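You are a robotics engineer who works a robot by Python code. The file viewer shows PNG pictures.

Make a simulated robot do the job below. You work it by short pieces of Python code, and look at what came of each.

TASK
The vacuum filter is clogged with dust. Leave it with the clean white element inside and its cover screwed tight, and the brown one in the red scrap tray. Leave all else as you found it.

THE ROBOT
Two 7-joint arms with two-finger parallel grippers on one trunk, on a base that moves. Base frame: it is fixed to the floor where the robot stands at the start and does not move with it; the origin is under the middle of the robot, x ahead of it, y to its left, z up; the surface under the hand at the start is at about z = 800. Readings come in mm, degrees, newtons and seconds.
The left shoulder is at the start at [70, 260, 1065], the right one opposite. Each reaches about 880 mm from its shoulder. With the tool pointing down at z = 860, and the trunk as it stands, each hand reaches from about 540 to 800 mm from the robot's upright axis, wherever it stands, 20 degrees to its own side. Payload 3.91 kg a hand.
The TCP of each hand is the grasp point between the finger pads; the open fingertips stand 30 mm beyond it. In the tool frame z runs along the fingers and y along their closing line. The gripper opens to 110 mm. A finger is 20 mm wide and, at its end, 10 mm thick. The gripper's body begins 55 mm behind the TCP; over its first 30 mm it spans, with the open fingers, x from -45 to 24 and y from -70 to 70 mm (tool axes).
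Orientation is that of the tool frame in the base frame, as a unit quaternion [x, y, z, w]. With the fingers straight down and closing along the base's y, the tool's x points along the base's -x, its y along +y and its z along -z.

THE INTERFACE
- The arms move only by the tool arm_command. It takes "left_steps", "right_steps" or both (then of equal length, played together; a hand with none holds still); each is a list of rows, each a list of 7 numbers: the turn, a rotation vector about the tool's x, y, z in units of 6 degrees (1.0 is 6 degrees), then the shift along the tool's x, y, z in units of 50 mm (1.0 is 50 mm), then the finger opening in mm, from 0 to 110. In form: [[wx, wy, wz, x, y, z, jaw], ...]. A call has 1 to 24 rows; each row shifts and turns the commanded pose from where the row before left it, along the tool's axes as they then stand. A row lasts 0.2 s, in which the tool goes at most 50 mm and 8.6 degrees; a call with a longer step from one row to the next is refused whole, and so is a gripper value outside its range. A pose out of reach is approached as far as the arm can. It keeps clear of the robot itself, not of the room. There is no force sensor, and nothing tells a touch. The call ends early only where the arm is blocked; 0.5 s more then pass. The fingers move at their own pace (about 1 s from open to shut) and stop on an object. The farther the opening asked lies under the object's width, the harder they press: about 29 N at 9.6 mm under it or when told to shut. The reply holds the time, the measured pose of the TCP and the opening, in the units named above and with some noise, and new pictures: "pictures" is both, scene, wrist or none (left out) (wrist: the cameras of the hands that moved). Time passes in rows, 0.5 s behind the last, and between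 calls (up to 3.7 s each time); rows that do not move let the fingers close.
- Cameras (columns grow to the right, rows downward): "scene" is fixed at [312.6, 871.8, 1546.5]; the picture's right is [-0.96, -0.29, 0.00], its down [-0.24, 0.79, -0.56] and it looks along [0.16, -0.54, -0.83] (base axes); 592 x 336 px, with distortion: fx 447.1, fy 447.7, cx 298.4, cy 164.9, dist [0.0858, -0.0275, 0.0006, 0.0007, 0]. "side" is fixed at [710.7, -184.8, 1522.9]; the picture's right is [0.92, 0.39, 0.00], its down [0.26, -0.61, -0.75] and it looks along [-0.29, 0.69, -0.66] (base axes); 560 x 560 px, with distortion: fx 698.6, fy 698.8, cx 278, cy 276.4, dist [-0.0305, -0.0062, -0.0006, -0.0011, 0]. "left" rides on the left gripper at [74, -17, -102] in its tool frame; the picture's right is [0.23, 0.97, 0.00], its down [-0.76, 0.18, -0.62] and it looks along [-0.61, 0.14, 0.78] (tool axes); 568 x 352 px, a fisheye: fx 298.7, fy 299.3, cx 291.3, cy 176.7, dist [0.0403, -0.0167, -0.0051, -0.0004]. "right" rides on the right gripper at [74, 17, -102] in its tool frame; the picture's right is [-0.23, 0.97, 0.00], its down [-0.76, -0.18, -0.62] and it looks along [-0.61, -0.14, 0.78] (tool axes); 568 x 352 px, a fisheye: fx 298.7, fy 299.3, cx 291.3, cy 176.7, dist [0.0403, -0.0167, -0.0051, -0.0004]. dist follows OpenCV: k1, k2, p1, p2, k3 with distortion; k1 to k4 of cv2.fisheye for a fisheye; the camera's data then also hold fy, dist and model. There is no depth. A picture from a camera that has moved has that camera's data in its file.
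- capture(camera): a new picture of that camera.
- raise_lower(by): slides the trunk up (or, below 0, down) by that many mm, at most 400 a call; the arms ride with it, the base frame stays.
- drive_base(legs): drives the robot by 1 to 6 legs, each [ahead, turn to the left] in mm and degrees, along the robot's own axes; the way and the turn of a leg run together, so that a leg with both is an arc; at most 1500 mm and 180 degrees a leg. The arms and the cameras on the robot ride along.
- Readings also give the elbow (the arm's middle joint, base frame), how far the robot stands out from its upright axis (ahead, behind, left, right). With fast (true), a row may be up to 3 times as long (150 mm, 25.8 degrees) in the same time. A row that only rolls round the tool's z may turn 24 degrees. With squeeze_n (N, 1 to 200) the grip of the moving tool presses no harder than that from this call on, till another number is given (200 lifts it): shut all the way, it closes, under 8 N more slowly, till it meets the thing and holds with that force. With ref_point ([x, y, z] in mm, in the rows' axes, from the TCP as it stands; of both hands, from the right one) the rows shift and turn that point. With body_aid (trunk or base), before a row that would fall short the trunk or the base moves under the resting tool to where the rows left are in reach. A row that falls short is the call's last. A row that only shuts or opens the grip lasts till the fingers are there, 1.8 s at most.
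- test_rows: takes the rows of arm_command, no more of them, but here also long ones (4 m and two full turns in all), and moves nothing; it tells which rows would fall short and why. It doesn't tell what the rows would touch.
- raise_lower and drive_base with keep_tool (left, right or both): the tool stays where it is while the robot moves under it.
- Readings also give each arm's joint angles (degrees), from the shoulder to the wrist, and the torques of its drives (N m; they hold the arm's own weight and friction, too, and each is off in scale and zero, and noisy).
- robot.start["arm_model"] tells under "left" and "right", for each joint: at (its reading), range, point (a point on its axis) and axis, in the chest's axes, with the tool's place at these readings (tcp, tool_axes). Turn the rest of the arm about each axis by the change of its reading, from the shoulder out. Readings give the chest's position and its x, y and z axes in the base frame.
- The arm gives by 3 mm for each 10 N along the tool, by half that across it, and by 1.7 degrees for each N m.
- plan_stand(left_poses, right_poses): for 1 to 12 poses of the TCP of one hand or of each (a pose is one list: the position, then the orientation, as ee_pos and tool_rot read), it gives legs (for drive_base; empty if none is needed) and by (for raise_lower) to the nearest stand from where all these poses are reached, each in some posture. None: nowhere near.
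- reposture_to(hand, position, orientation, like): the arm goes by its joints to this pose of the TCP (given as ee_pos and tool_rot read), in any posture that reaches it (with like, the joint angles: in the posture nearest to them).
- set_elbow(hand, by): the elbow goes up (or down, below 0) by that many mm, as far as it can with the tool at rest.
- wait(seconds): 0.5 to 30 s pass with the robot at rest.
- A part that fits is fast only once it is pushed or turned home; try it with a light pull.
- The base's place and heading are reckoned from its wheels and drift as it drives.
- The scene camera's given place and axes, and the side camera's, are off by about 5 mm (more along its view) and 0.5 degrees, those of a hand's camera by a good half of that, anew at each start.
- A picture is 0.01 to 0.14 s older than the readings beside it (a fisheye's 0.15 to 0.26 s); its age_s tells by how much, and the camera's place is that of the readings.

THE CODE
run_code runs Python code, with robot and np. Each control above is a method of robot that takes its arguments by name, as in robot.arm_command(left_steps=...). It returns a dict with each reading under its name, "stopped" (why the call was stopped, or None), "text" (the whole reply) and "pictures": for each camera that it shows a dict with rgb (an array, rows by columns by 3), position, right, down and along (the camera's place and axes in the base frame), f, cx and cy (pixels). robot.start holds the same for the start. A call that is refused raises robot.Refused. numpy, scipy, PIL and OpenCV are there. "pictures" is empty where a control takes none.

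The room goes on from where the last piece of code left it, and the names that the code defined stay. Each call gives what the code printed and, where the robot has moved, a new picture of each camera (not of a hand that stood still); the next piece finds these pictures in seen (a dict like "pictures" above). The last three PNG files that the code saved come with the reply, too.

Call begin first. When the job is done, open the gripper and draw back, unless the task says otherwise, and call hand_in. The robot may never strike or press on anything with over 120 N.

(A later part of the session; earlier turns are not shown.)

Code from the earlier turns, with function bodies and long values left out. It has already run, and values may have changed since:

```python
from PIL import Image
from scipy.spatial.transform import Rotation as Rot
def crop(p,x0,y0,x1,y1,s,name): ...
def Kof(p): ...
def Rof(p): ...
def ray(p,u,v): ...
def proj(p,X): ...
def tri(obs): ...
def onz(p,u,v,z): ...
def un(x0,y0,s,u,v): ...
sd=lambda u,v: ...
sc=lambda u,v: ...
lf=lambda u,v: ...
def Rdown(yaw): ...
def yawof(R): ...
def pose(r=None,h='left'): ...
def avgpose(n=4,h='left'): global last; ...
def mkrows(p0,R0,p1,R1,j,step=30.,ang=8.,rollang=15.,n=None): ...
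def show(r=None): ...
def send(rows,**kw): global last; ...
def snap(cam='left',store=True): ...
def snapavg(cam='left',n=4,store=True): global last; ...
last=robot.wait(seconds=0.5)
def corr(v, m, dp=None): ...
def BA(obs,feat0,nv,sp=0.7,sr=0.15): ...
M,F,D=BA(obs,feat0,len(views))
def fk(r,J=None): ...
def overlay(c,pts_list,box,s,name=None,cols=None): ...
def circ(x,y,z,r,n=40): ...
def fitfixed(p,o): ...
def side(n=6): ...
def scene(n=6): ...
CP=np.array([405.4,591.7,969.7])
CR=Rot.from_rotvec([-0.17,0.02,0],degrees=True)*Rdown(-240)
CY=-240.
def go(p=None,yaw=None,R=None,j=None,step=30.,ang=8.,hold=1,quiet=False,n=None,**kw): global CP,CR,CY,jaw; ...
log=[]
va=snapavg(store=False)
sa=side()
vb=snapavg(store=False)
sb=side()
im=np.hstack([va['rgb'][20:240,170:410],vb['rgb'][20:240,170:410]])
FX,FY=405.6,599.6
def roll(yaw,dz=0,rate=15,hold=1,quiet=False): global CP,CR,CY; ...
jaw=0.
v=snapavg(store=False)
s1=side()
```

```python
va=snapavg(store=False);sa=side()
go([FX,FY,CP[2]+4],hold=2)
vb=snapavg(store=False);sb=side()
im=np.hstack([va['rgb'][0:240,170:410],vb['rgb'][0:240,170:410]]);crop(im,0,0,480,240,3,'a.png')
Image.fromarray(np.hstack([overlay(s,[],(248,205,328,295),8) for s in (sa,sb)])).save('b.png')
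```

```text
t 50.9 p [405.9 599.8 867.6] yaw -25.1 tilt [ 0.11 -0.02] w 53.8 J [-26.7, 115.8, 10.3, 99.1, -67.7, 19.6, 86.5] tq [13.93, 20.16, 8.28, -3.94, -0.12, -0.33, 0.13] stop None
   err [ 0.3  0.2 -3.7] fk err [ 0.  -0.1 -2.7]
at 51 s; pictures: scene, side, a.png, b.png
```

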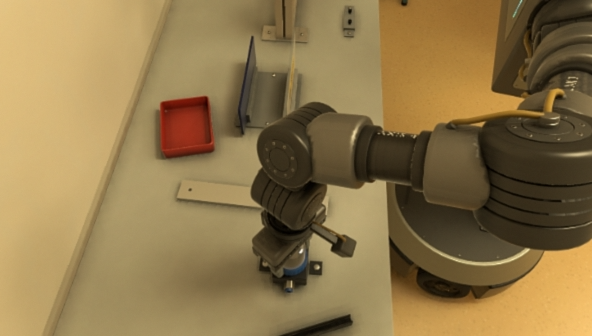

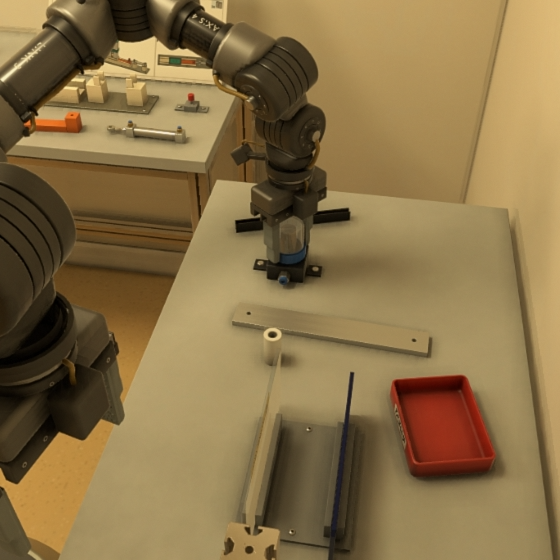

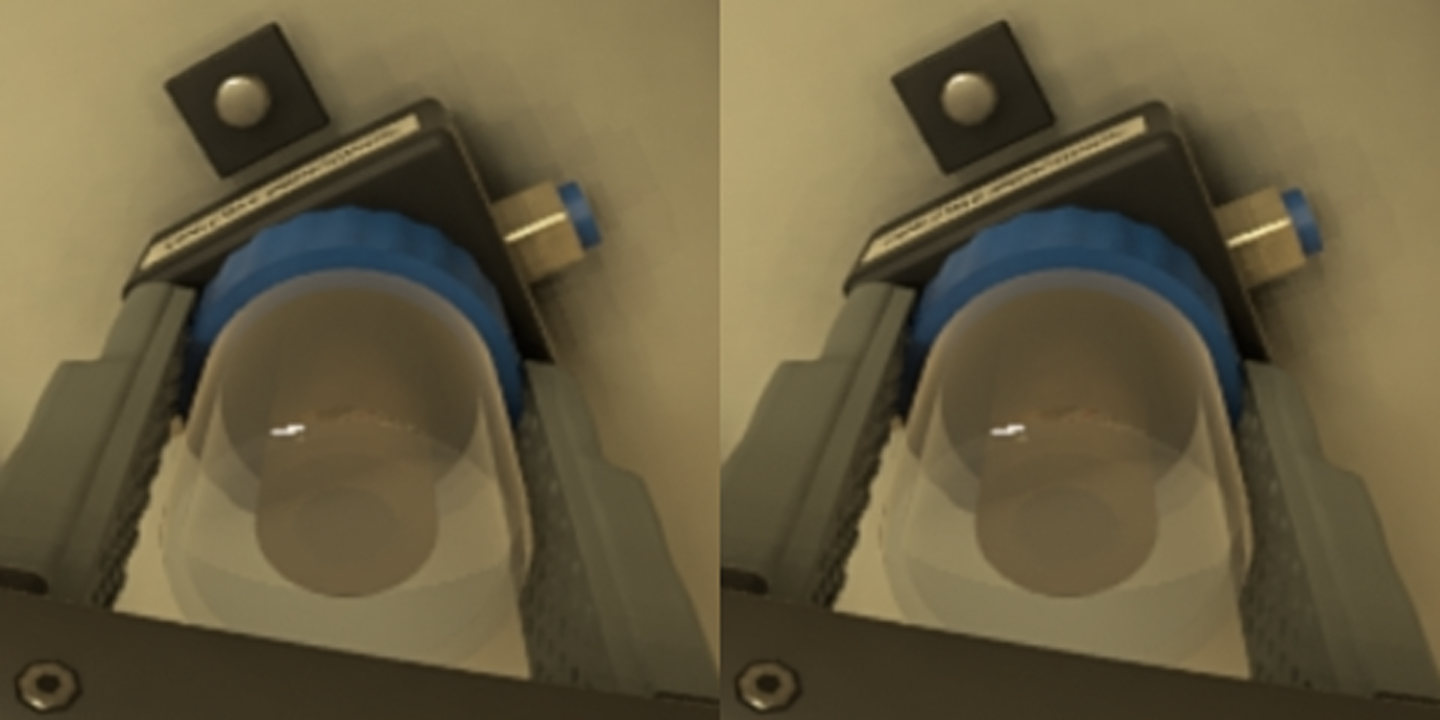

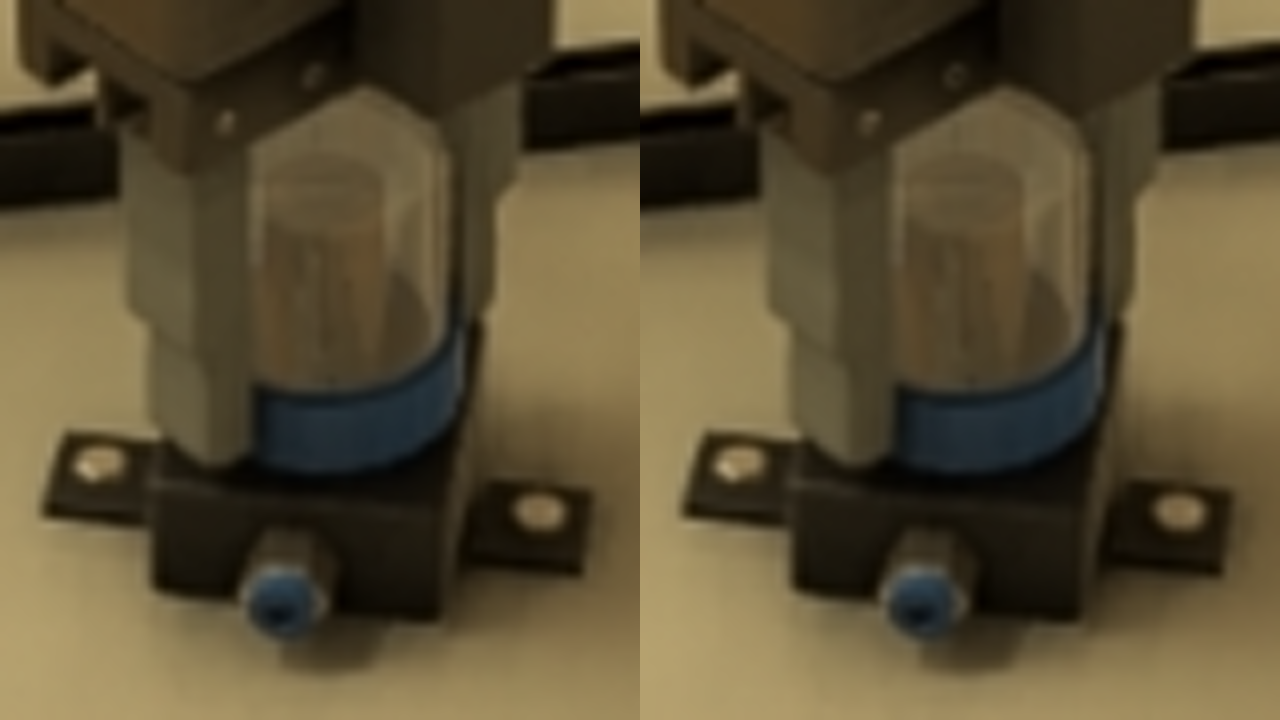

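```python
go([FX,FY,869.8],quiet=True)
for yw in (-5,15,35,55):
    go([FX,FY,869.8+(yw+25)/360*2.7],yaw=yw,ang=8)
v=snapavg(store=False);crop(v,170,40,410,240,4,'a.png')
s1=side();overlay(s1,[],(238,185,338,295),8,'b.png')
```

```text
t 52.4 p [406.  600.  867.7] yaw -4.8 tilt [ 0.11 -0.12] w 53.8 J [-27.3, 114.7, 12.4, 98.7, -69.5, 18.9, 106.0] tq [13.97, 19.18, 7.72, -4.22, -0.44, -0.77, 0.2] stop None
   err [ 0.4  0.4 -2.2] fk err [ 0.6  0.1 -0.9]
t 53.4 p [406.  600.1 867.8] yaw 15.3 tilt [0.11 0.02] w 53.8 J [-27.0, 115.4, 11.5, 98.8, -68.7, 19.4, 126.4] tq [12.78, 18.72, 7.58, -3.93, -0.07, -0.44, 0.21] stop None
   err [ 0.4  0.5 -2.3] fk err [ 0.6  0.5 -0.9]
t 54.5 p [405.9 600.2 867.9] yaw 34.9 tilt [0.11 0.03] w 53.8 J [-27.7, 114.5, 13.6, 98.6, -70.5, 18.7, 145.6] tq [13.25, 19.21, 8.31, -2.23, 0.45, -0.04, 0.27] stop None
   err [ 0.3  0.6 -2.4] fk err [ 0.5  0.5 -0.9]
t 55.5 p [405.9 600.2 868. ] yaw 55.2 tilt [0.05 0.15] w 53.8 J [-28.4, 113.6, 15.6, 98.3, -72.2, 18.1, 165.3] tq [13.18, 18.73, 8.47, -2.72, 0.65, -0.2, 0.18] stop None
   err [ 0.3  0.6 -2.4] fk err [ 0.3  0.8 -0.9]
at 56 s; pictures: scene, left, side, a.png, b.png
```

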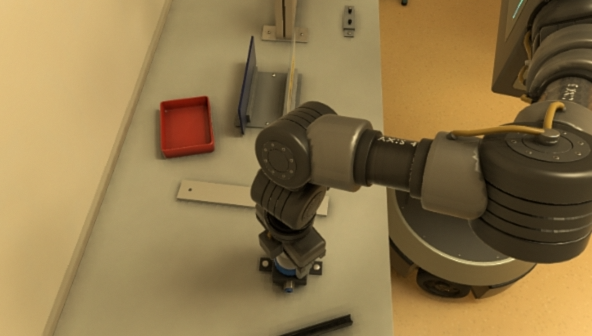

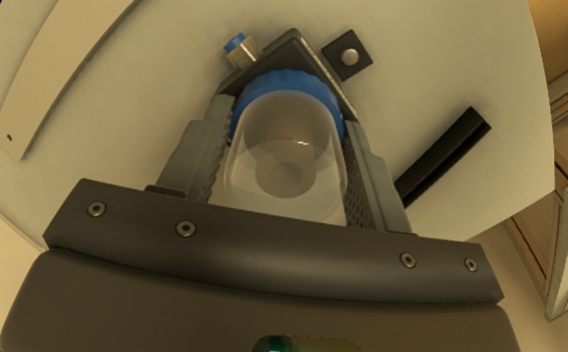

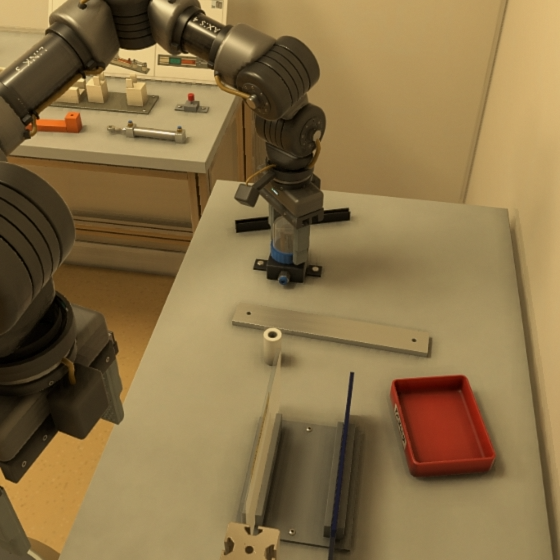

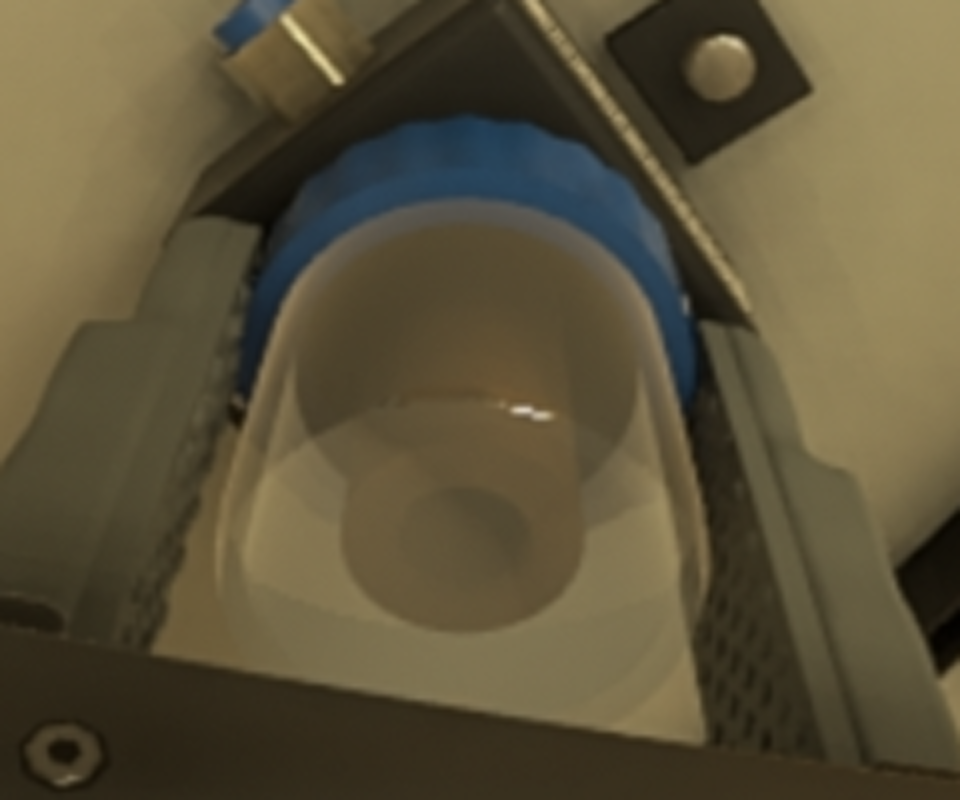

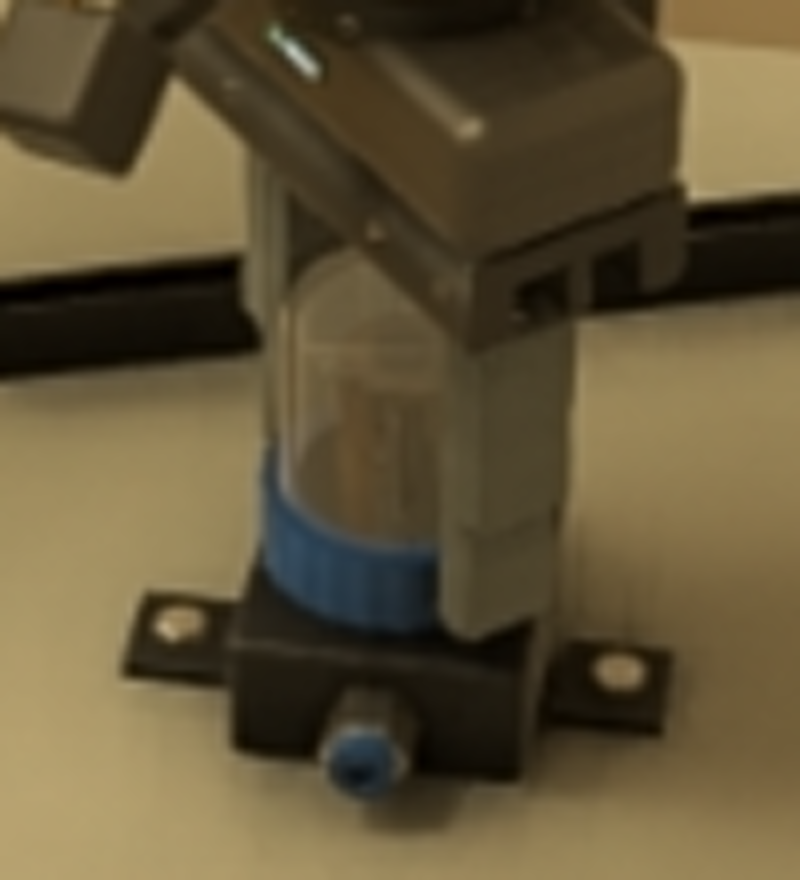

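```python
go([FX,FY,867.5],hold=1,quiet=True)
jaw=76.;send([[0,0,0,0,0,0,jaw]])
go([FX,FY,866],quiet=True,hold=0)
roll(-270,hold=2)
jaw=0.;send([[0,0,0,0,0,0,0.]]);send([[0,0,0,0,0,0,0.]]*2);show()
go([FX,FY,868.5])
e0=fk(last)[0][2]-CP[2]
for yw in range(-240,51,30):
    go([FX,FY,868.5+(yw+270)/360*1.8],yaw=yw,ang=8)
    if fk(last)[0][2]-CP[2]>e0+1.5: print('maybe free');break
v=snapavg(store=False);crop(v,170,40,410,240,4,'a.png')
s1=side();overlay(s1,[],(238,185,338,295),8,'b.png')
```

```text
t 62.5 p [404.6 599.2 866.3] yaw 90.0 tilt [0.16 0.  ] w 75.5 J [-27.5, 135.4, -17.7, 102.7, -30.9, 28.4, -146.4] tq [13.22, 16.07, 3.09, -3.8, 0.1, 0.14, 0.19] stop None
   err [-1.  -0.4  0.3] fk err [0.5 0.1 1.1]
t 64.0 p [404.6 599.4 866.2] yaw 90.1 tilt [ 0. -0.] w 53.4 J [-27.6, 135.3, -17.7, 102.6, -30.9, 28.5, -146.4] tq [12.79, 15.11, 3.33, -3.89, 0.14, -0.12, 0.16] stop None
t 64.5 p [404.6 599.5 866.2] yaw 90.1 tilt [ 0.   -0.16] w 53.4 J [-27.5, 135.4, -17.8, 102.7, -30.9, 28.5, -146.4] tq [14.78, 17.17, 3.51, -4.86, -0.07, -0.49, 0.17] stop None
   err [-1.  -0.1 -2.3] fk err [-0.1  0.5 -2.1]
t 65.7 p [404.5 599.4 866.3] yaw 120.3 tilt [ 0.1  -0.06] w 53.4 J [-26.5, 132.4, -14.2, 102.4, -36.8, 27.6, -118.3] tq [15.05, 17.27, 4.7, -5.67, 0.0, -0.51, 0.28] stop None
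   err [-1.1 -0.2 -2.4] fk err [-1.   0.  -2.8]
t 66.9 p [404.4 599.3 866.5] yaw 150.3 tilt [ 0. -0.] w 53.4 J [-25.6, 129.6, -10.6, 102.0, -42.4, 26.5, -90.1] tq [15.47, 18.32, 5.42, -5.64, 0.06, -0.56, 0.18] stop None
   err [-1.2 -0.3 -2.3] fk err [-0.5  0.3 -1.9]
t 68.1 p [404.3 599.2 866.7] yaw -179.9 tilt [0. 0.] w 53.4 J [-25.4, 126.8, -6.8, 101.4, -47.7, 25.5, -62.0] tq [14.48, 18.72, 6.39, -6.08, 0.34, -1.06, 0.18] stop None
   err [-1.3 -0.4 -2.2] fk err [-0.8 -0.4 -2.4]
t 69.3 p [404.4 599.  866.8] yaw -149.7 tilt [0.11 0.03] w 53.4 J [-25.1, 124.2, -3.2, 100.9, -52.6, 24.2, -33.6] tq [12.75, 17.85, 6.51, -4.75, 0.13, -0.58, 0.24] stop None
   err [-1.2 -0.6 -2.3] fk err [ 0.  -0.1 -1.7]
t 70.5 p [404.7 600.3 866. ] yaw -119.9 tilt [-0.1  -0.06] w 53.4 J [-25.4, 121.7, 0.5, 100.2, -57.2, 23.2, -5.2] tq [14.17, 18.82, 7.04, -5.0, 0.21, -0.92, 0.23] stop None
   err [-0.9  0.7 -3.2] fk err [-0.5  0.  -2.2]
t 71.7 p [404.9 600.3 866.2] yaw -89.4 tilt [-0.08 -0.41] w 53.4 J [-25.7, 119.4, 4.1, 99.6, -61.3, 22.2, 23.7] tq [14.11, 18.53, 6.9, -3.82, -0.01, -0.73, 0.24] stop None
   err [-0.7  0.7 -3.2] fk err [-0.1 -0.2 -1.9]
t 72.9 p [405.  600.3 866.3] yaw -59.8 tilt [-0.06 -0.1 ] w 53.4 J [-26.4, 117.4, 7.5, 99.2, -64.8, 20.8, 52.4] tq [12.64, 18.55, 7.1, -3.52, 0.1, -0.33, 0.22] stop None
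   err [-0.6  0.7 -3.2] fk err [-0.3 -0.1 -2.5]
t 74.1 p [405.  600.4 866.5] yaw -29.7 tilt [-0.03 -0.11] w 53.4 J [-27.1, 115.7, 10.8, 98.8, -68.0, 19.7, 81.5] tq [12.3, 18.3, 7.69, -3.51, 0.11, -0.49, 0.21] stop None
   err [-0.6  0.8 -3.2] fk err [-0.1 -0.2 -1.8]
t 75.3 p [405.3 599.7 867.3] yaw 0.3 tilt [ 0.11 -0.11] w 53.4 J [-26.8, 115.6, 11.0, 98.8, -68.4, 19.7, 111.3] tq [13.65, 19.07, 8.06, -3.15, 0.15, -0.64, 0.24] stop None
   err [-0.3  0.1 -2.6] fk err [-0.6 -1.4 -2.5]
t 76.5 p [405.3 599.8 867.4] yaw 30.5 tilt [0.11 0.03] w 53.4 J [-27.7, 114.0, 14.1, 98.4, -71.1, 18.6, 140.8] tq [12.11, 18.37, 6.96, -2.37, 0.07, -0.06, 0.22] stop None
   err [-0.3  0.2 -2.6] fk err [-0.8 -1.2 -2.5]
at 77 s; pictures: scene, left, side, a.png, b.png
```

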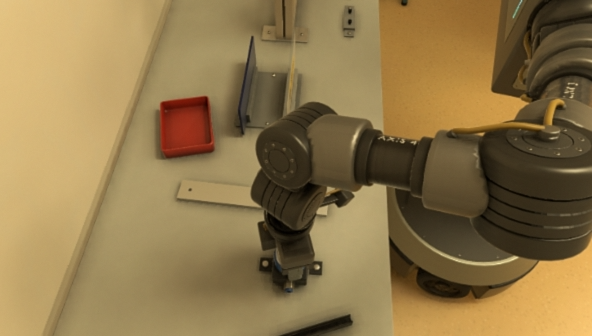

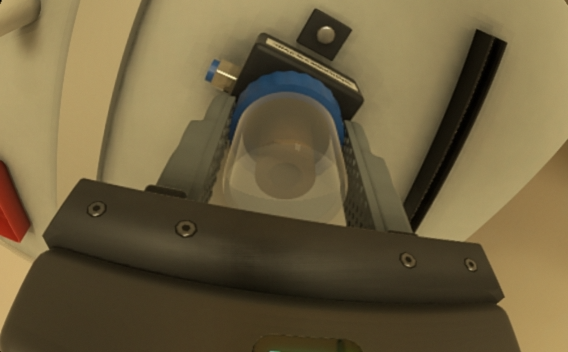

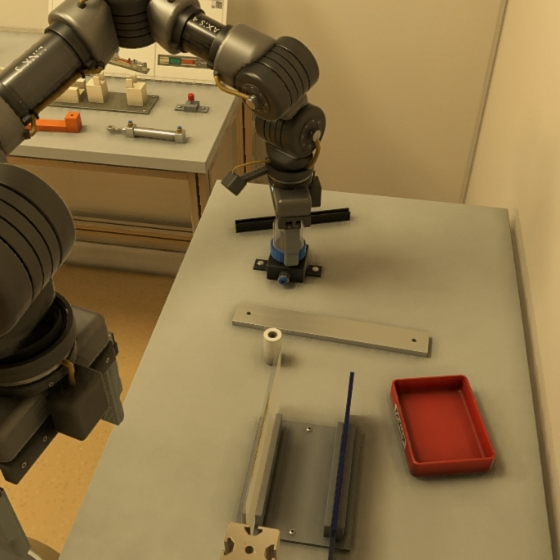

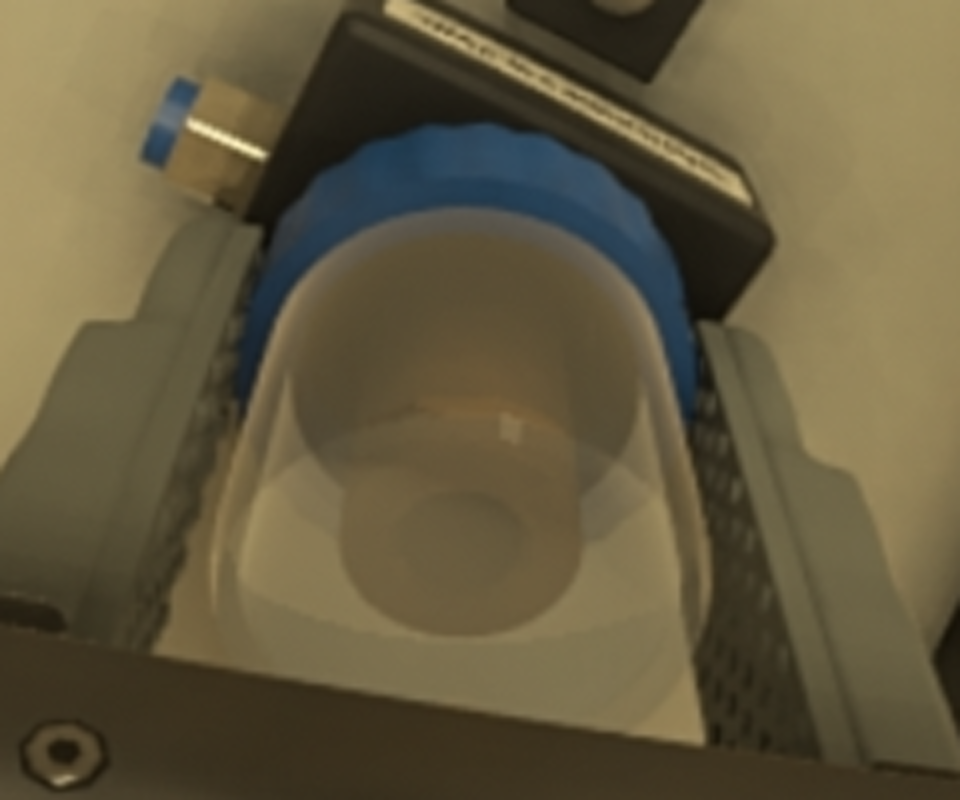

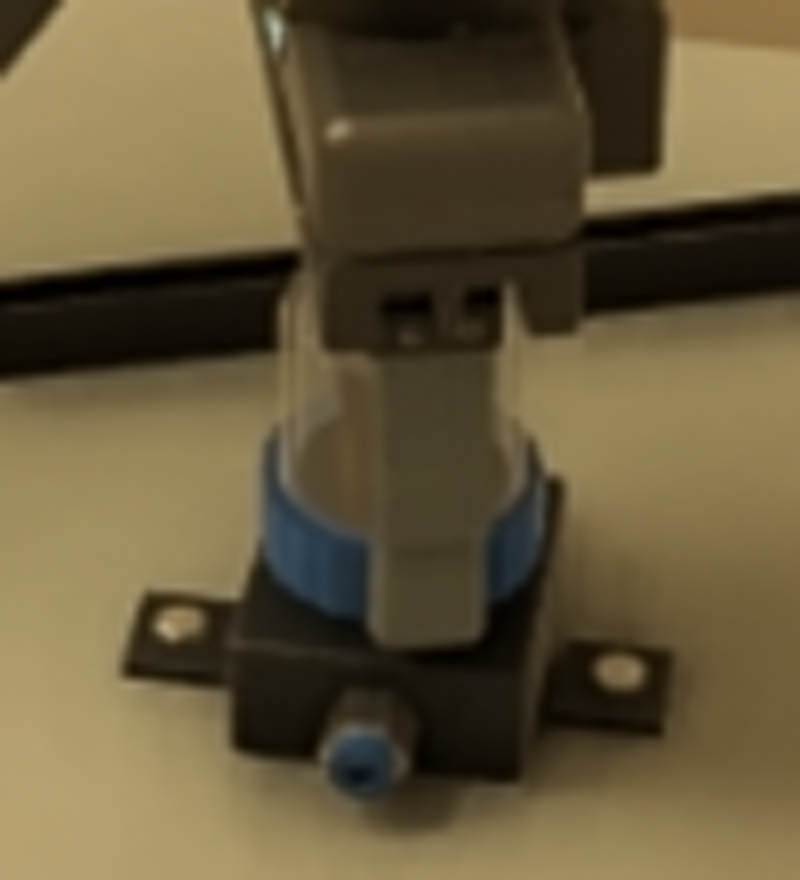

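```python
total=940
def stroke(z0,zb=2.5,y0=-270,y1=51):
    global jaw,total
    go([FX,FY,CP[2]-2.5],hold=1,quiet=True)
    jaw=76.;send([[0,0,0,0,0,0,jaw]])
    go([FX,FY,z0],quiet=True,hold=0)
    roll(y0,hold=2)
    jaw=0.;send([[0,0,0,0,0,0,0.]]);send([[0,0,0,0,0,0,0.]]*2);show()
    go([FX,FY,z0+zb])
    e0=fk(last)[0][2]-CP[2]
    for yw in range(y0+30,y1,30):
        go([FX,FY,z0+zb+(yw-y0)/360*1.8],yaw=yw,ang=8);total+=30
        if fk(last)[0][2]-CP[2]>e0+1.7: print('maybe free');break
    print('total',total)
stroke(867.5)
v=snapavg(store=False);crop(v,170,40,410,240,4,'a.png')
s1=side();overlay(s1,[],(238,185,338,295),8,'b.png')
```

```text
t 82.8 p [405.9 599.6 865.4] yaw 90.3 tilt [0.08 0.24] w 76.6 J [-28.1, 136.8, -19.2, 102.9, -28.4, 28.6, -145.2] tq [12.95, 15.08, 3.09, -3.9, 0.07, 0.09, 0.23] stop None
   err [ 0.3  0.  -2.1] fk err [ 0.5  0.7 -0.4]
t 84.3 p [405.6 599.2 865.2] yaw 90.2 tilt [-0.16  0.16] w 53.3 J [-28.2, 136.8, -19.2, 102.9, -28.5, 28.7, -145.2] tq [13.31, 15.24, 3.29, -4.07, 0.28, -0.23, 0.16] stop None
t 84.9 p [405.6 599.2 865.2] yaw 90.3 tilt [-0.16  0.16] w 53.3 J [-28.0, 136.9, -19.2, 103.1, -28.5, 28.7, -145.1] tq [15.6, 17.48, 4.29, -4.96, 0.44, -0.17, 0.1] stop None
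   err [ 0.  -0.4 -4.8] fk err [-0.1 -0.3 -3.8]
t 86.0 p [405.6 599.3 865.4] yaw 120.0 tilt [-0.2   0.11] w 53.3 J [-27.0, 133.9, -15.6, 102.6, -34.4, 28.1, -117.5] tq [15.74, 18.02, 5.19, -6.12, 0.13, -0.36, 0.29] stop None
   err [ 0.  -0.3 -4.8] fk err [-0.2 -0.7 -4.1]
t 87.2 p [405.6 599.4 865.5] yaw 150.3 tilt [-0.14 -0.08] w 53.3 J [-26.2, 130.9, -12.0, 102.0, -40.1, 27.2, -89.4] tq [14.72, 18.1, 5.86, -5.27, 0.08, -0.48, 0.24] stop None
   err [ 0.  -0.2 -4.8] fk err [-1.3 -0.3 -5. ]
t 88.4 p [405.6 599.4 865.7] yaw -179.7 tilt [ 0.   -0.11] w 53.3 J [-25.6, 128.0, -8.3, 101.4, -45.6, 26.2, -61.3] tq [14.48, 18.58, 6.48, -5.98, 0.29, -1.06, 0.21] stop None
   err [ 0.  -0.2 -4.8] fk err [-1.4 -0.1 -4.6]
t 89.6 p [405.6 599.5 865.9] yaw -150.0 tilt [-0.19 -0.17] w 53.3 J [-25.1, 125.2, -4.7, 101.0, -50.7, 25.0, -33.2] tq [13.33, 18.6, 5.95, -5.07, 0.08, -0.69, 0.22] stop None
   err [ 0.  -0.1 -4.7] fk err [-1.2 -0.4 -4.6]
t 90.9 p [405.7 600.2 867.8] yaw -119.7 tilt [-0.04 -0.16] w 53.2 J [-25.1, 122.7, -1.0, 100.2, -55.5, 23.9, -4.8] tq [11.71, 17.42, 6.13, -3.56, 0.22, -0.14, 0.13] stop None
   err [ 0.1  0.6 -3. ] fk err [-0.6  0.6 -3.5]
t 92.0 p [405.6 600.2 868. ] yaw -89.5 tilt [-0.08 -0.08] w 53.2 J [-25.5, 120.4, 2.7, 99.6, -59.9, 22.8, 24.0] tq [12.91, 17.11, 6.51, -3.48, 0.11, -0.21, 0.21] stop None
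   err [ 0.   0.6 -2.9] fk err [-0.9  0.5 -3.4]
t 93.2 p [405.1 600.7 869. ] yaw -59.6 tilt [-0.11 -0.2 ] w 53.2 J [-26.0, 118.3, 6.2, 99.0, -63.7, 21.7, 52.5] tq [11.66, 18.92, 6.91, -3.24, 0.1, -0.48, 0.18] stop None
   err [-0.5  1.1 -2. ] fk err [-0.9  0.5 -2.9]
t 94.7 p [404.9 600.5 868.7] yaw -29.9 tilt [-0.25 -0.05] w 53.1 J [-27.0, 116.5, 9.6, 98.7, -67.0, 20.3, 81.5] tq [12.18, 18.44, 7.51, -3.13, 0.57, -0.41, 0.12] stop None
   err [-0.7  0.9 -2.5] fk err [-1.6  0.3 -4.3]
t 95.9 p [404.9 600.5 867.4] yaw -0.0 tilt [-0.23  0.  ] w 53.1 J [-27.7, 114.8, 12.8, 98.5, -69.9, 19.1, 110.6] tq [12.53, 17.98, 7.06, -2.58, 0.19, -0.36, 0.23] stop None
   err [-0.7  0.9 -4. ] fk err [-1.2 -0.2 -4.2]
t 97.1 p [405.1 600.5 867.9] yaw 30.4 tilt [-0.16 -0.28] w 52.7 J [-27.7, 114.7, 13.0, 98.3, -70.0, 19.2, 140.7] tq [11.76, 18.52, 6.91, -2.54, 0.02, -0.31, 0.22] stop None
   err [-0.5  0.9 -3.6] fk err [-0.6  0.2 -3.6]
total 1240
at 97 s; pictures: scene, side, a.png, b.png
```

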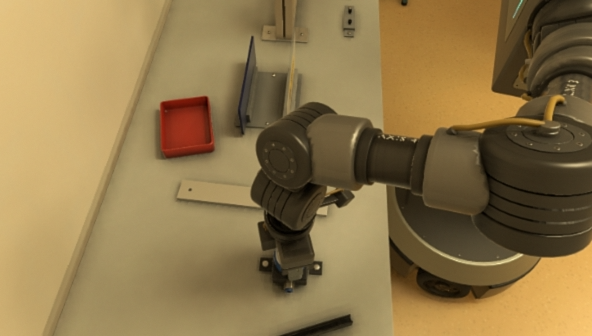

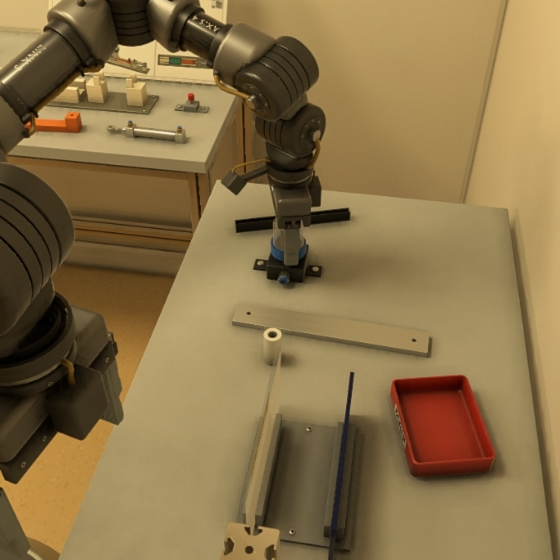

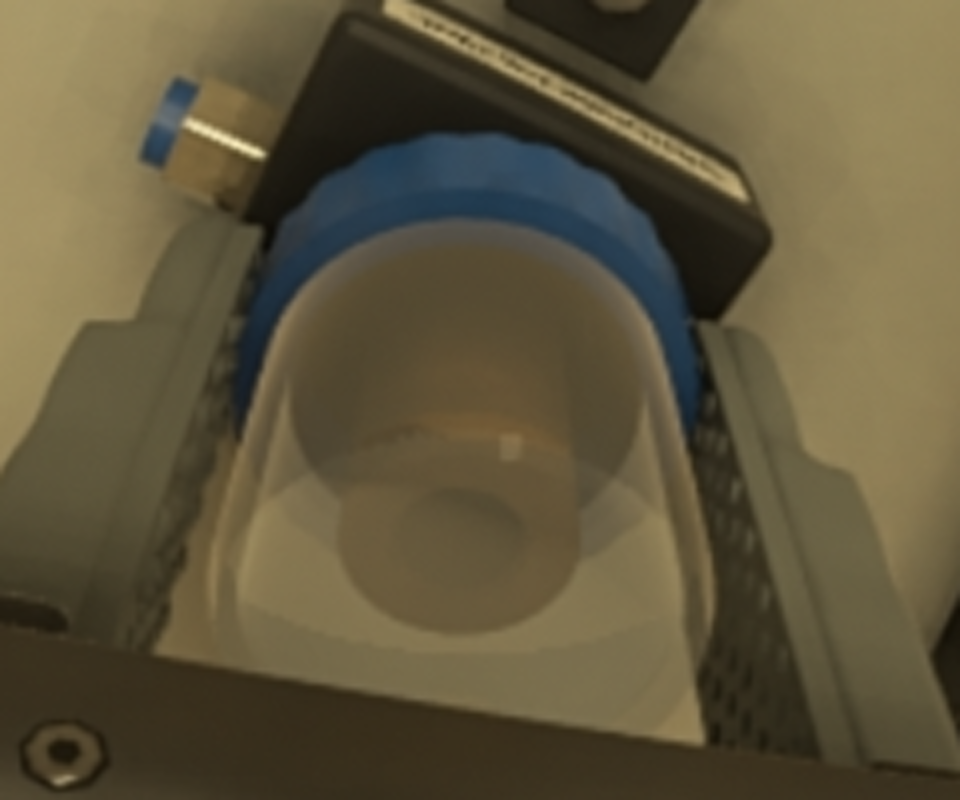

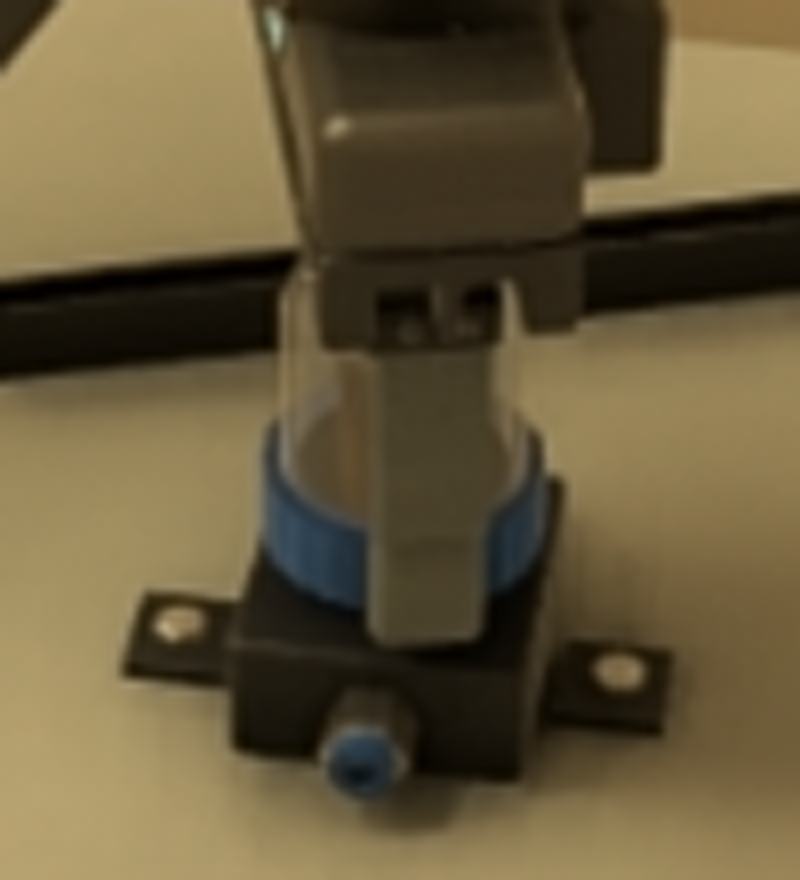

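```python
va=snapavg(store=False);sa=side()
go([FX,FY,CP[2]+4],hold=2)
vb=snapavg(store=False);sb=side()
im=np.hstack([va['rgb'][0:240,170:410],vb['rgb'][0:240,170:410]]);crop(im,0,0,480,240,3,'a.png')
Image.fromarray(np.hstack([overlay(s,[],(248,205,328,295),8) for s in (sa,sb)])).save('b.png')
print(last['text'])
```

```text
t 97.8 p [405.7 600.2 871.8] yaw 30.3 tilt [-0.08 -0.14] w 52.7 J [-27.2, 114.9, 12.9, 98.2, -70.4, 19.5, 140.4] tq [11.65, 17.86, 6.89, -1.64, 0.06, -0.01, 0.2] stop None
   err [ 0.1  0.6 -3.7] fk err [-0.7  0.6 -3.7]
t: 97.8
left_ee_pos: [405.7, 600.2, 871.8]
left_tool_rot: [-0.261, 0.965, -0.001, -0.001]
left_grip_width: 52.7
left_joint angles: [-27.2, 114.9, 12.9, 98.2, -70.4, 19.5, 140.4]
left_joint torques: [11.65, 17.86, 6.89, -1.64, 0.06, -0.01, 0.2]
left_elbow: [171.9, 599.2, 1197.8]
right_ee_pos: [456.9, 25.3, 1096.8]
right_tool_rot: [0.0, 1.0, 0.0, 0.0]
right_grip_width: 110.1
right_joint angles: [147.6, -7.0, -119.9, 86.5, -53.6, 59.1, -172.2]
right_joint torques: [16.48, 9.48, 4.29, -6.55, -0.01, -0.09, 0.06]
right_elbow: [283.4, -188.1, 1369.7]
left joints allow a turn about the tool's z of: [330.0, -30.0]
trunk travel left (down, up): [-575.0, 365.0]
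robot x, y, heading: [-0.8, -3.5, 0.1]
stands out: [503.0, 284.0, 675.0, 323.0]
chest position: [-0.7, 0.2, 1064.4]
chest axes: [[1.0, 0.0, -0.0001], [0.0, 1.0, -0.0002], [0.0001, 0.0002, 1.0]]
at 98 s; pictures: scene, left, side, a.png, b.png
```

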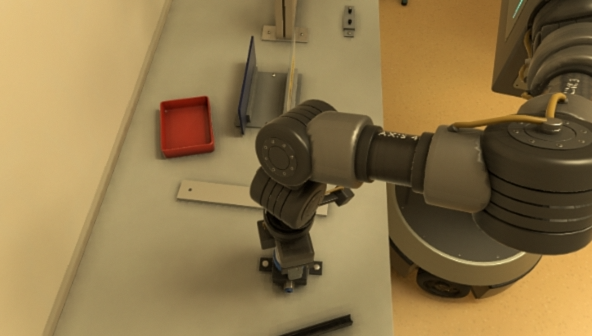

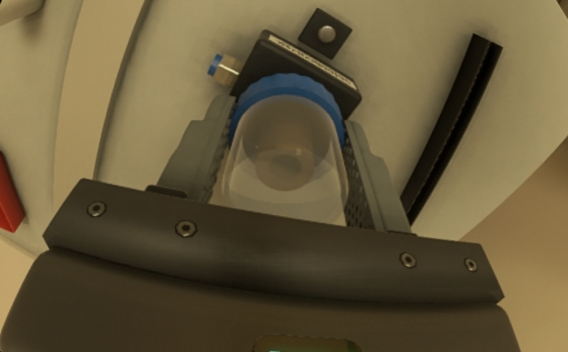

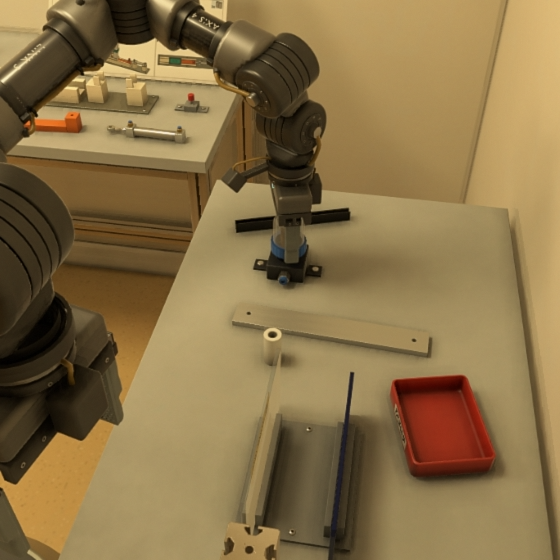

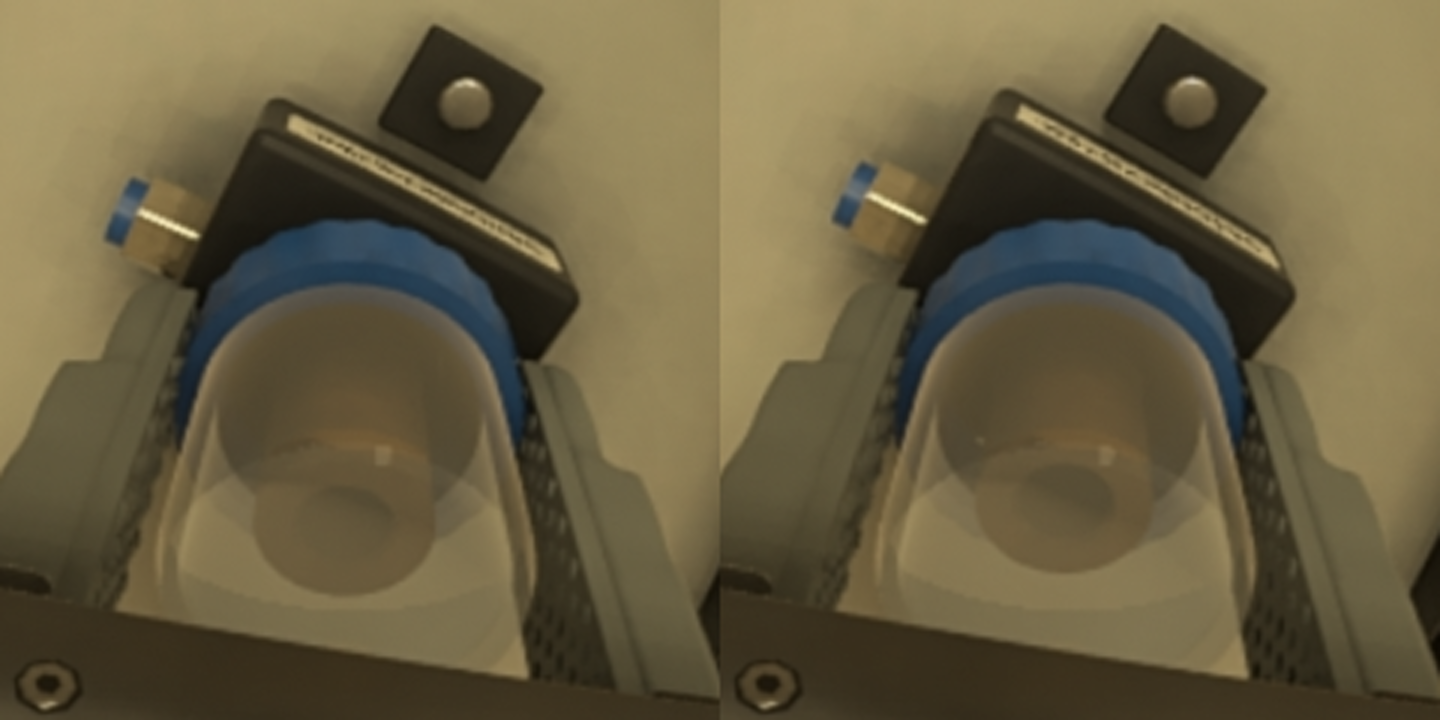

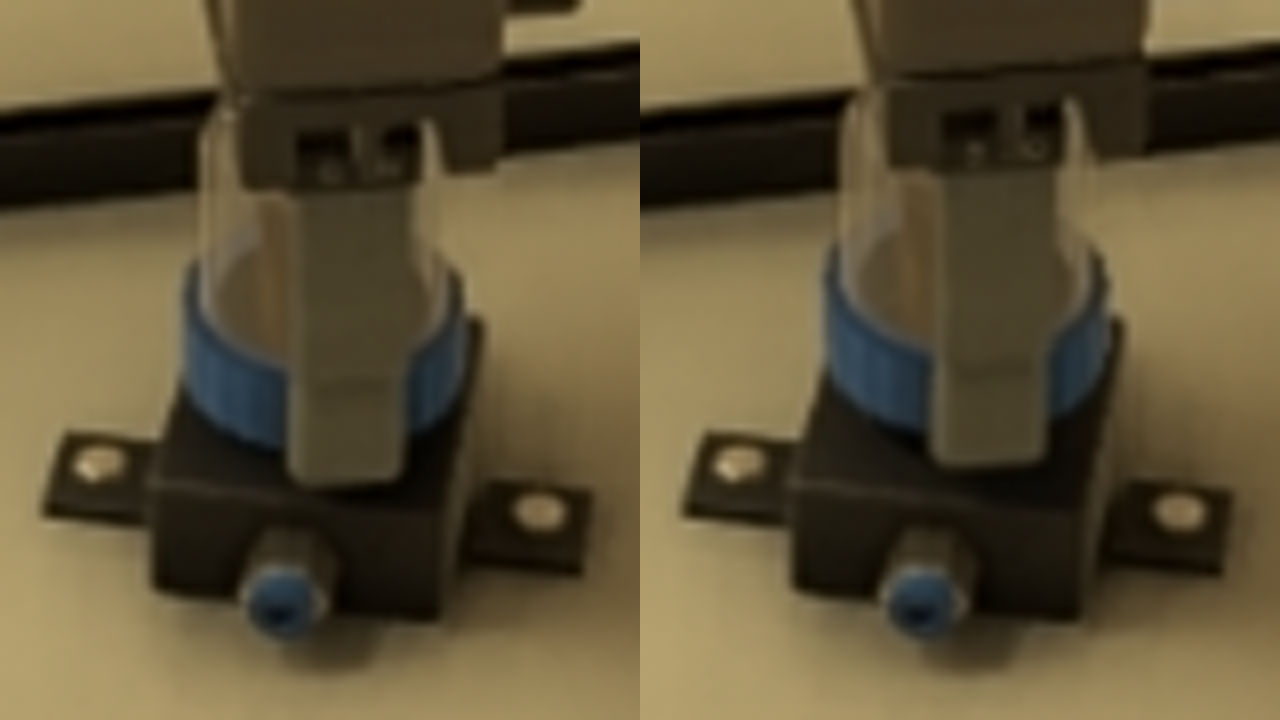

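```python
CP=CP+[0,0.4,-3.6]
go([FX,FY+0.3,890],step=6)
go([FX,FY+0.3,950],step=12)
v=snapavg(store=False);crop(v,170,0,410,240,4,'a.png')
s1=side();overlay(s1,[],(228,150,348,295),7,'b.png')
```

```text
t 99.0 p [405.7 598.7 889.2] yaw 30.3 tilt [-0.08 -0.14] w 52.7 J [-23.9, 117.8, 9.1, 98.5, -69.0, 22.6, 140.9] tq [11.65, 17.91, 7.0, -2.5, 0.01, 0.11, 0.13] stop None
   err [ 0.1 -1.2 -0.8] fk err [-1.2 -0.5 -0.3]
t 100.5 p [405.7 599.7 950.6] yaw 30.3 tilt [-0.08 -0.14] w 52.7 J [-17.8, 124.0, 5.4, 96.8, -70.3, 30.2, 139.3] tq [11.09, 17.89, 6.52, -3.36, 0.15, 0.09, 0.14] stop None
   err [ 0.1 -0.2  0.6] fk err [ 0.6 -0.5  1. ]
at 101 s; pictures: scene, left, side, a.png, b.png
```

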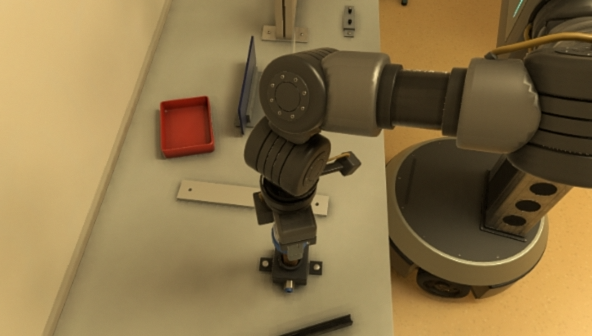

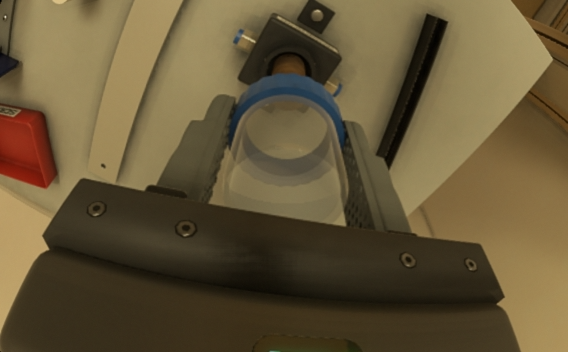

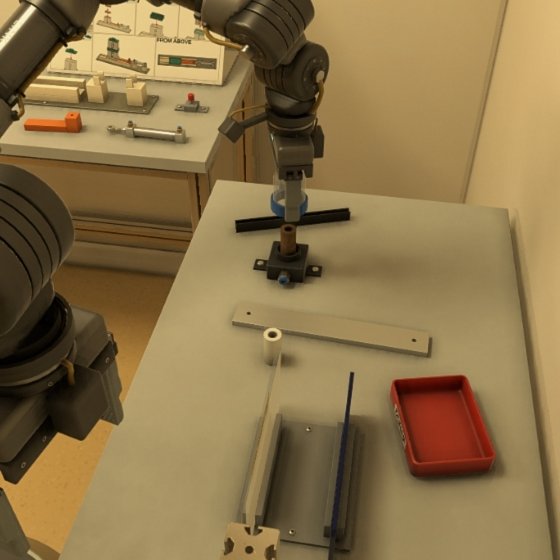

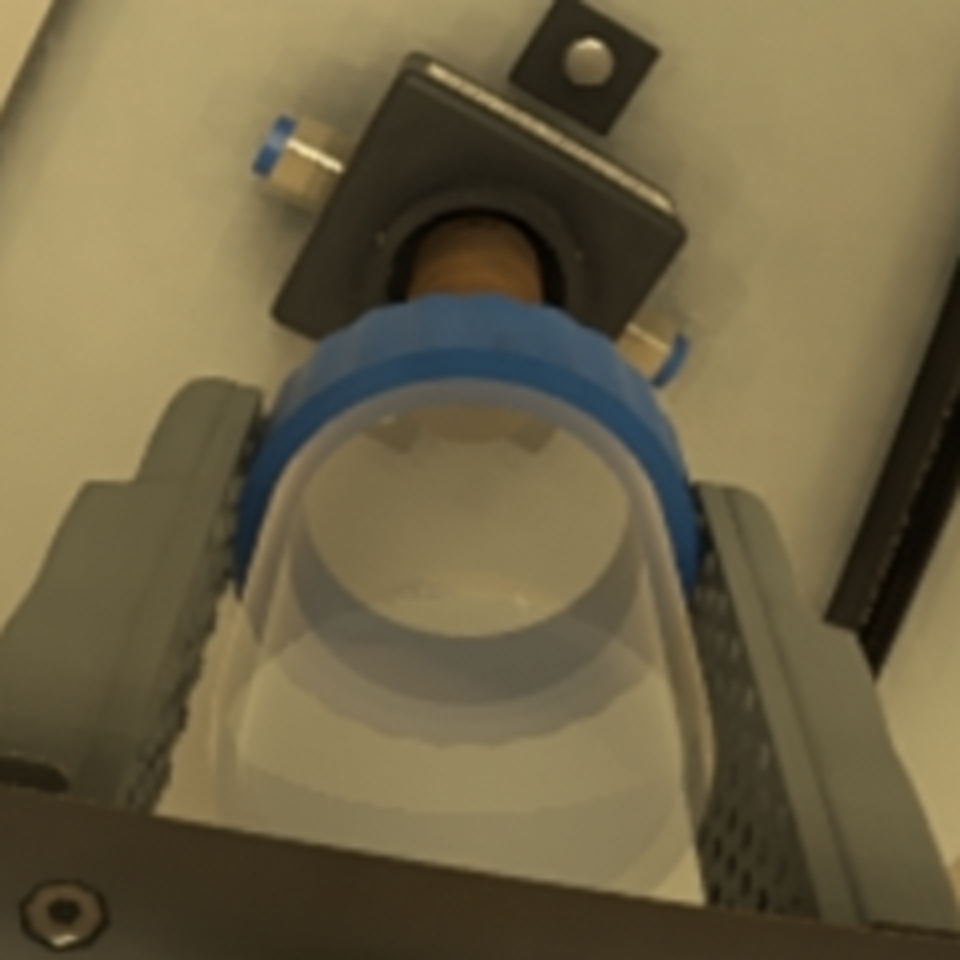

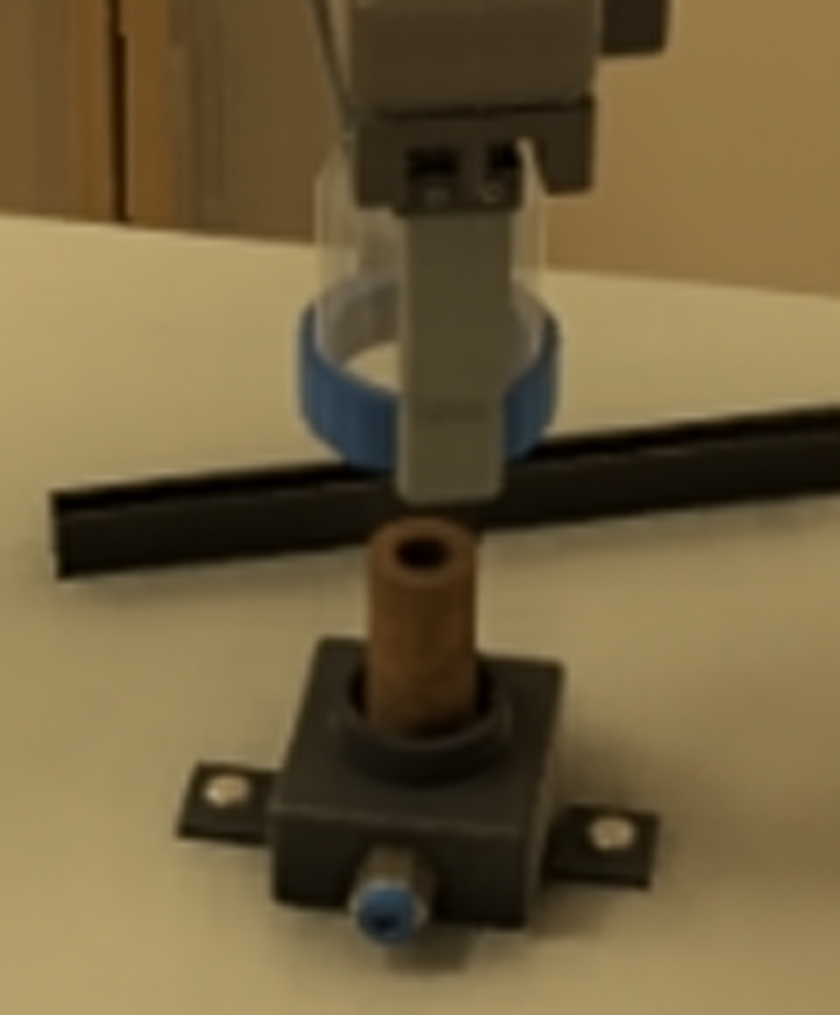

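```python
go([545,625,950],yaw=-78)
go([545,625,842],step=20,hold=2)
v=corr(snapavg(store=False),M);crop(v,170,0,410,240,4,'a.png')
s1=side();p=pose()[0];u,w=proj(s1,p)[0].astype(int)
overlay(s1,[circ(p[0],p[1],p[2]-31,27),circ(p[0],p[1],799,27)],(u-50,w-45,u+50,w+55),9,'b.png')
```

```text
t 104.0 p [545.  624.2 950.8] yaw -77.5 tilt [ 0.34 -0.13] w 52.7 J [-45.2, 144.7, -5.1, 65.7, -37.4, 55.9, 39.9] tq [18.65, 12.14, 1.67, -6.02, 0.09, 0.06, 0.09] stop None
   err [ 0.  -0.8  0.8] fk err [-0.3 -0.5  0.9]
t 105.8 p [545.1 626.1 841.5] yaw -77.4 tilt [0.32 0.04] w 52.7 J [-55.8, 139.5, 1.2, 67.4, -32.5, 45.0, 43.5] tq [20.17, 9.98, 1.88, -4.75, 0.1, -0.01, 0.15] stop None
   err [ 0.1  1.1 -0.5] fk err [0.7 0.9 0.6]
at 106 s; pictures: scene, left, side, a.png, b.png
```

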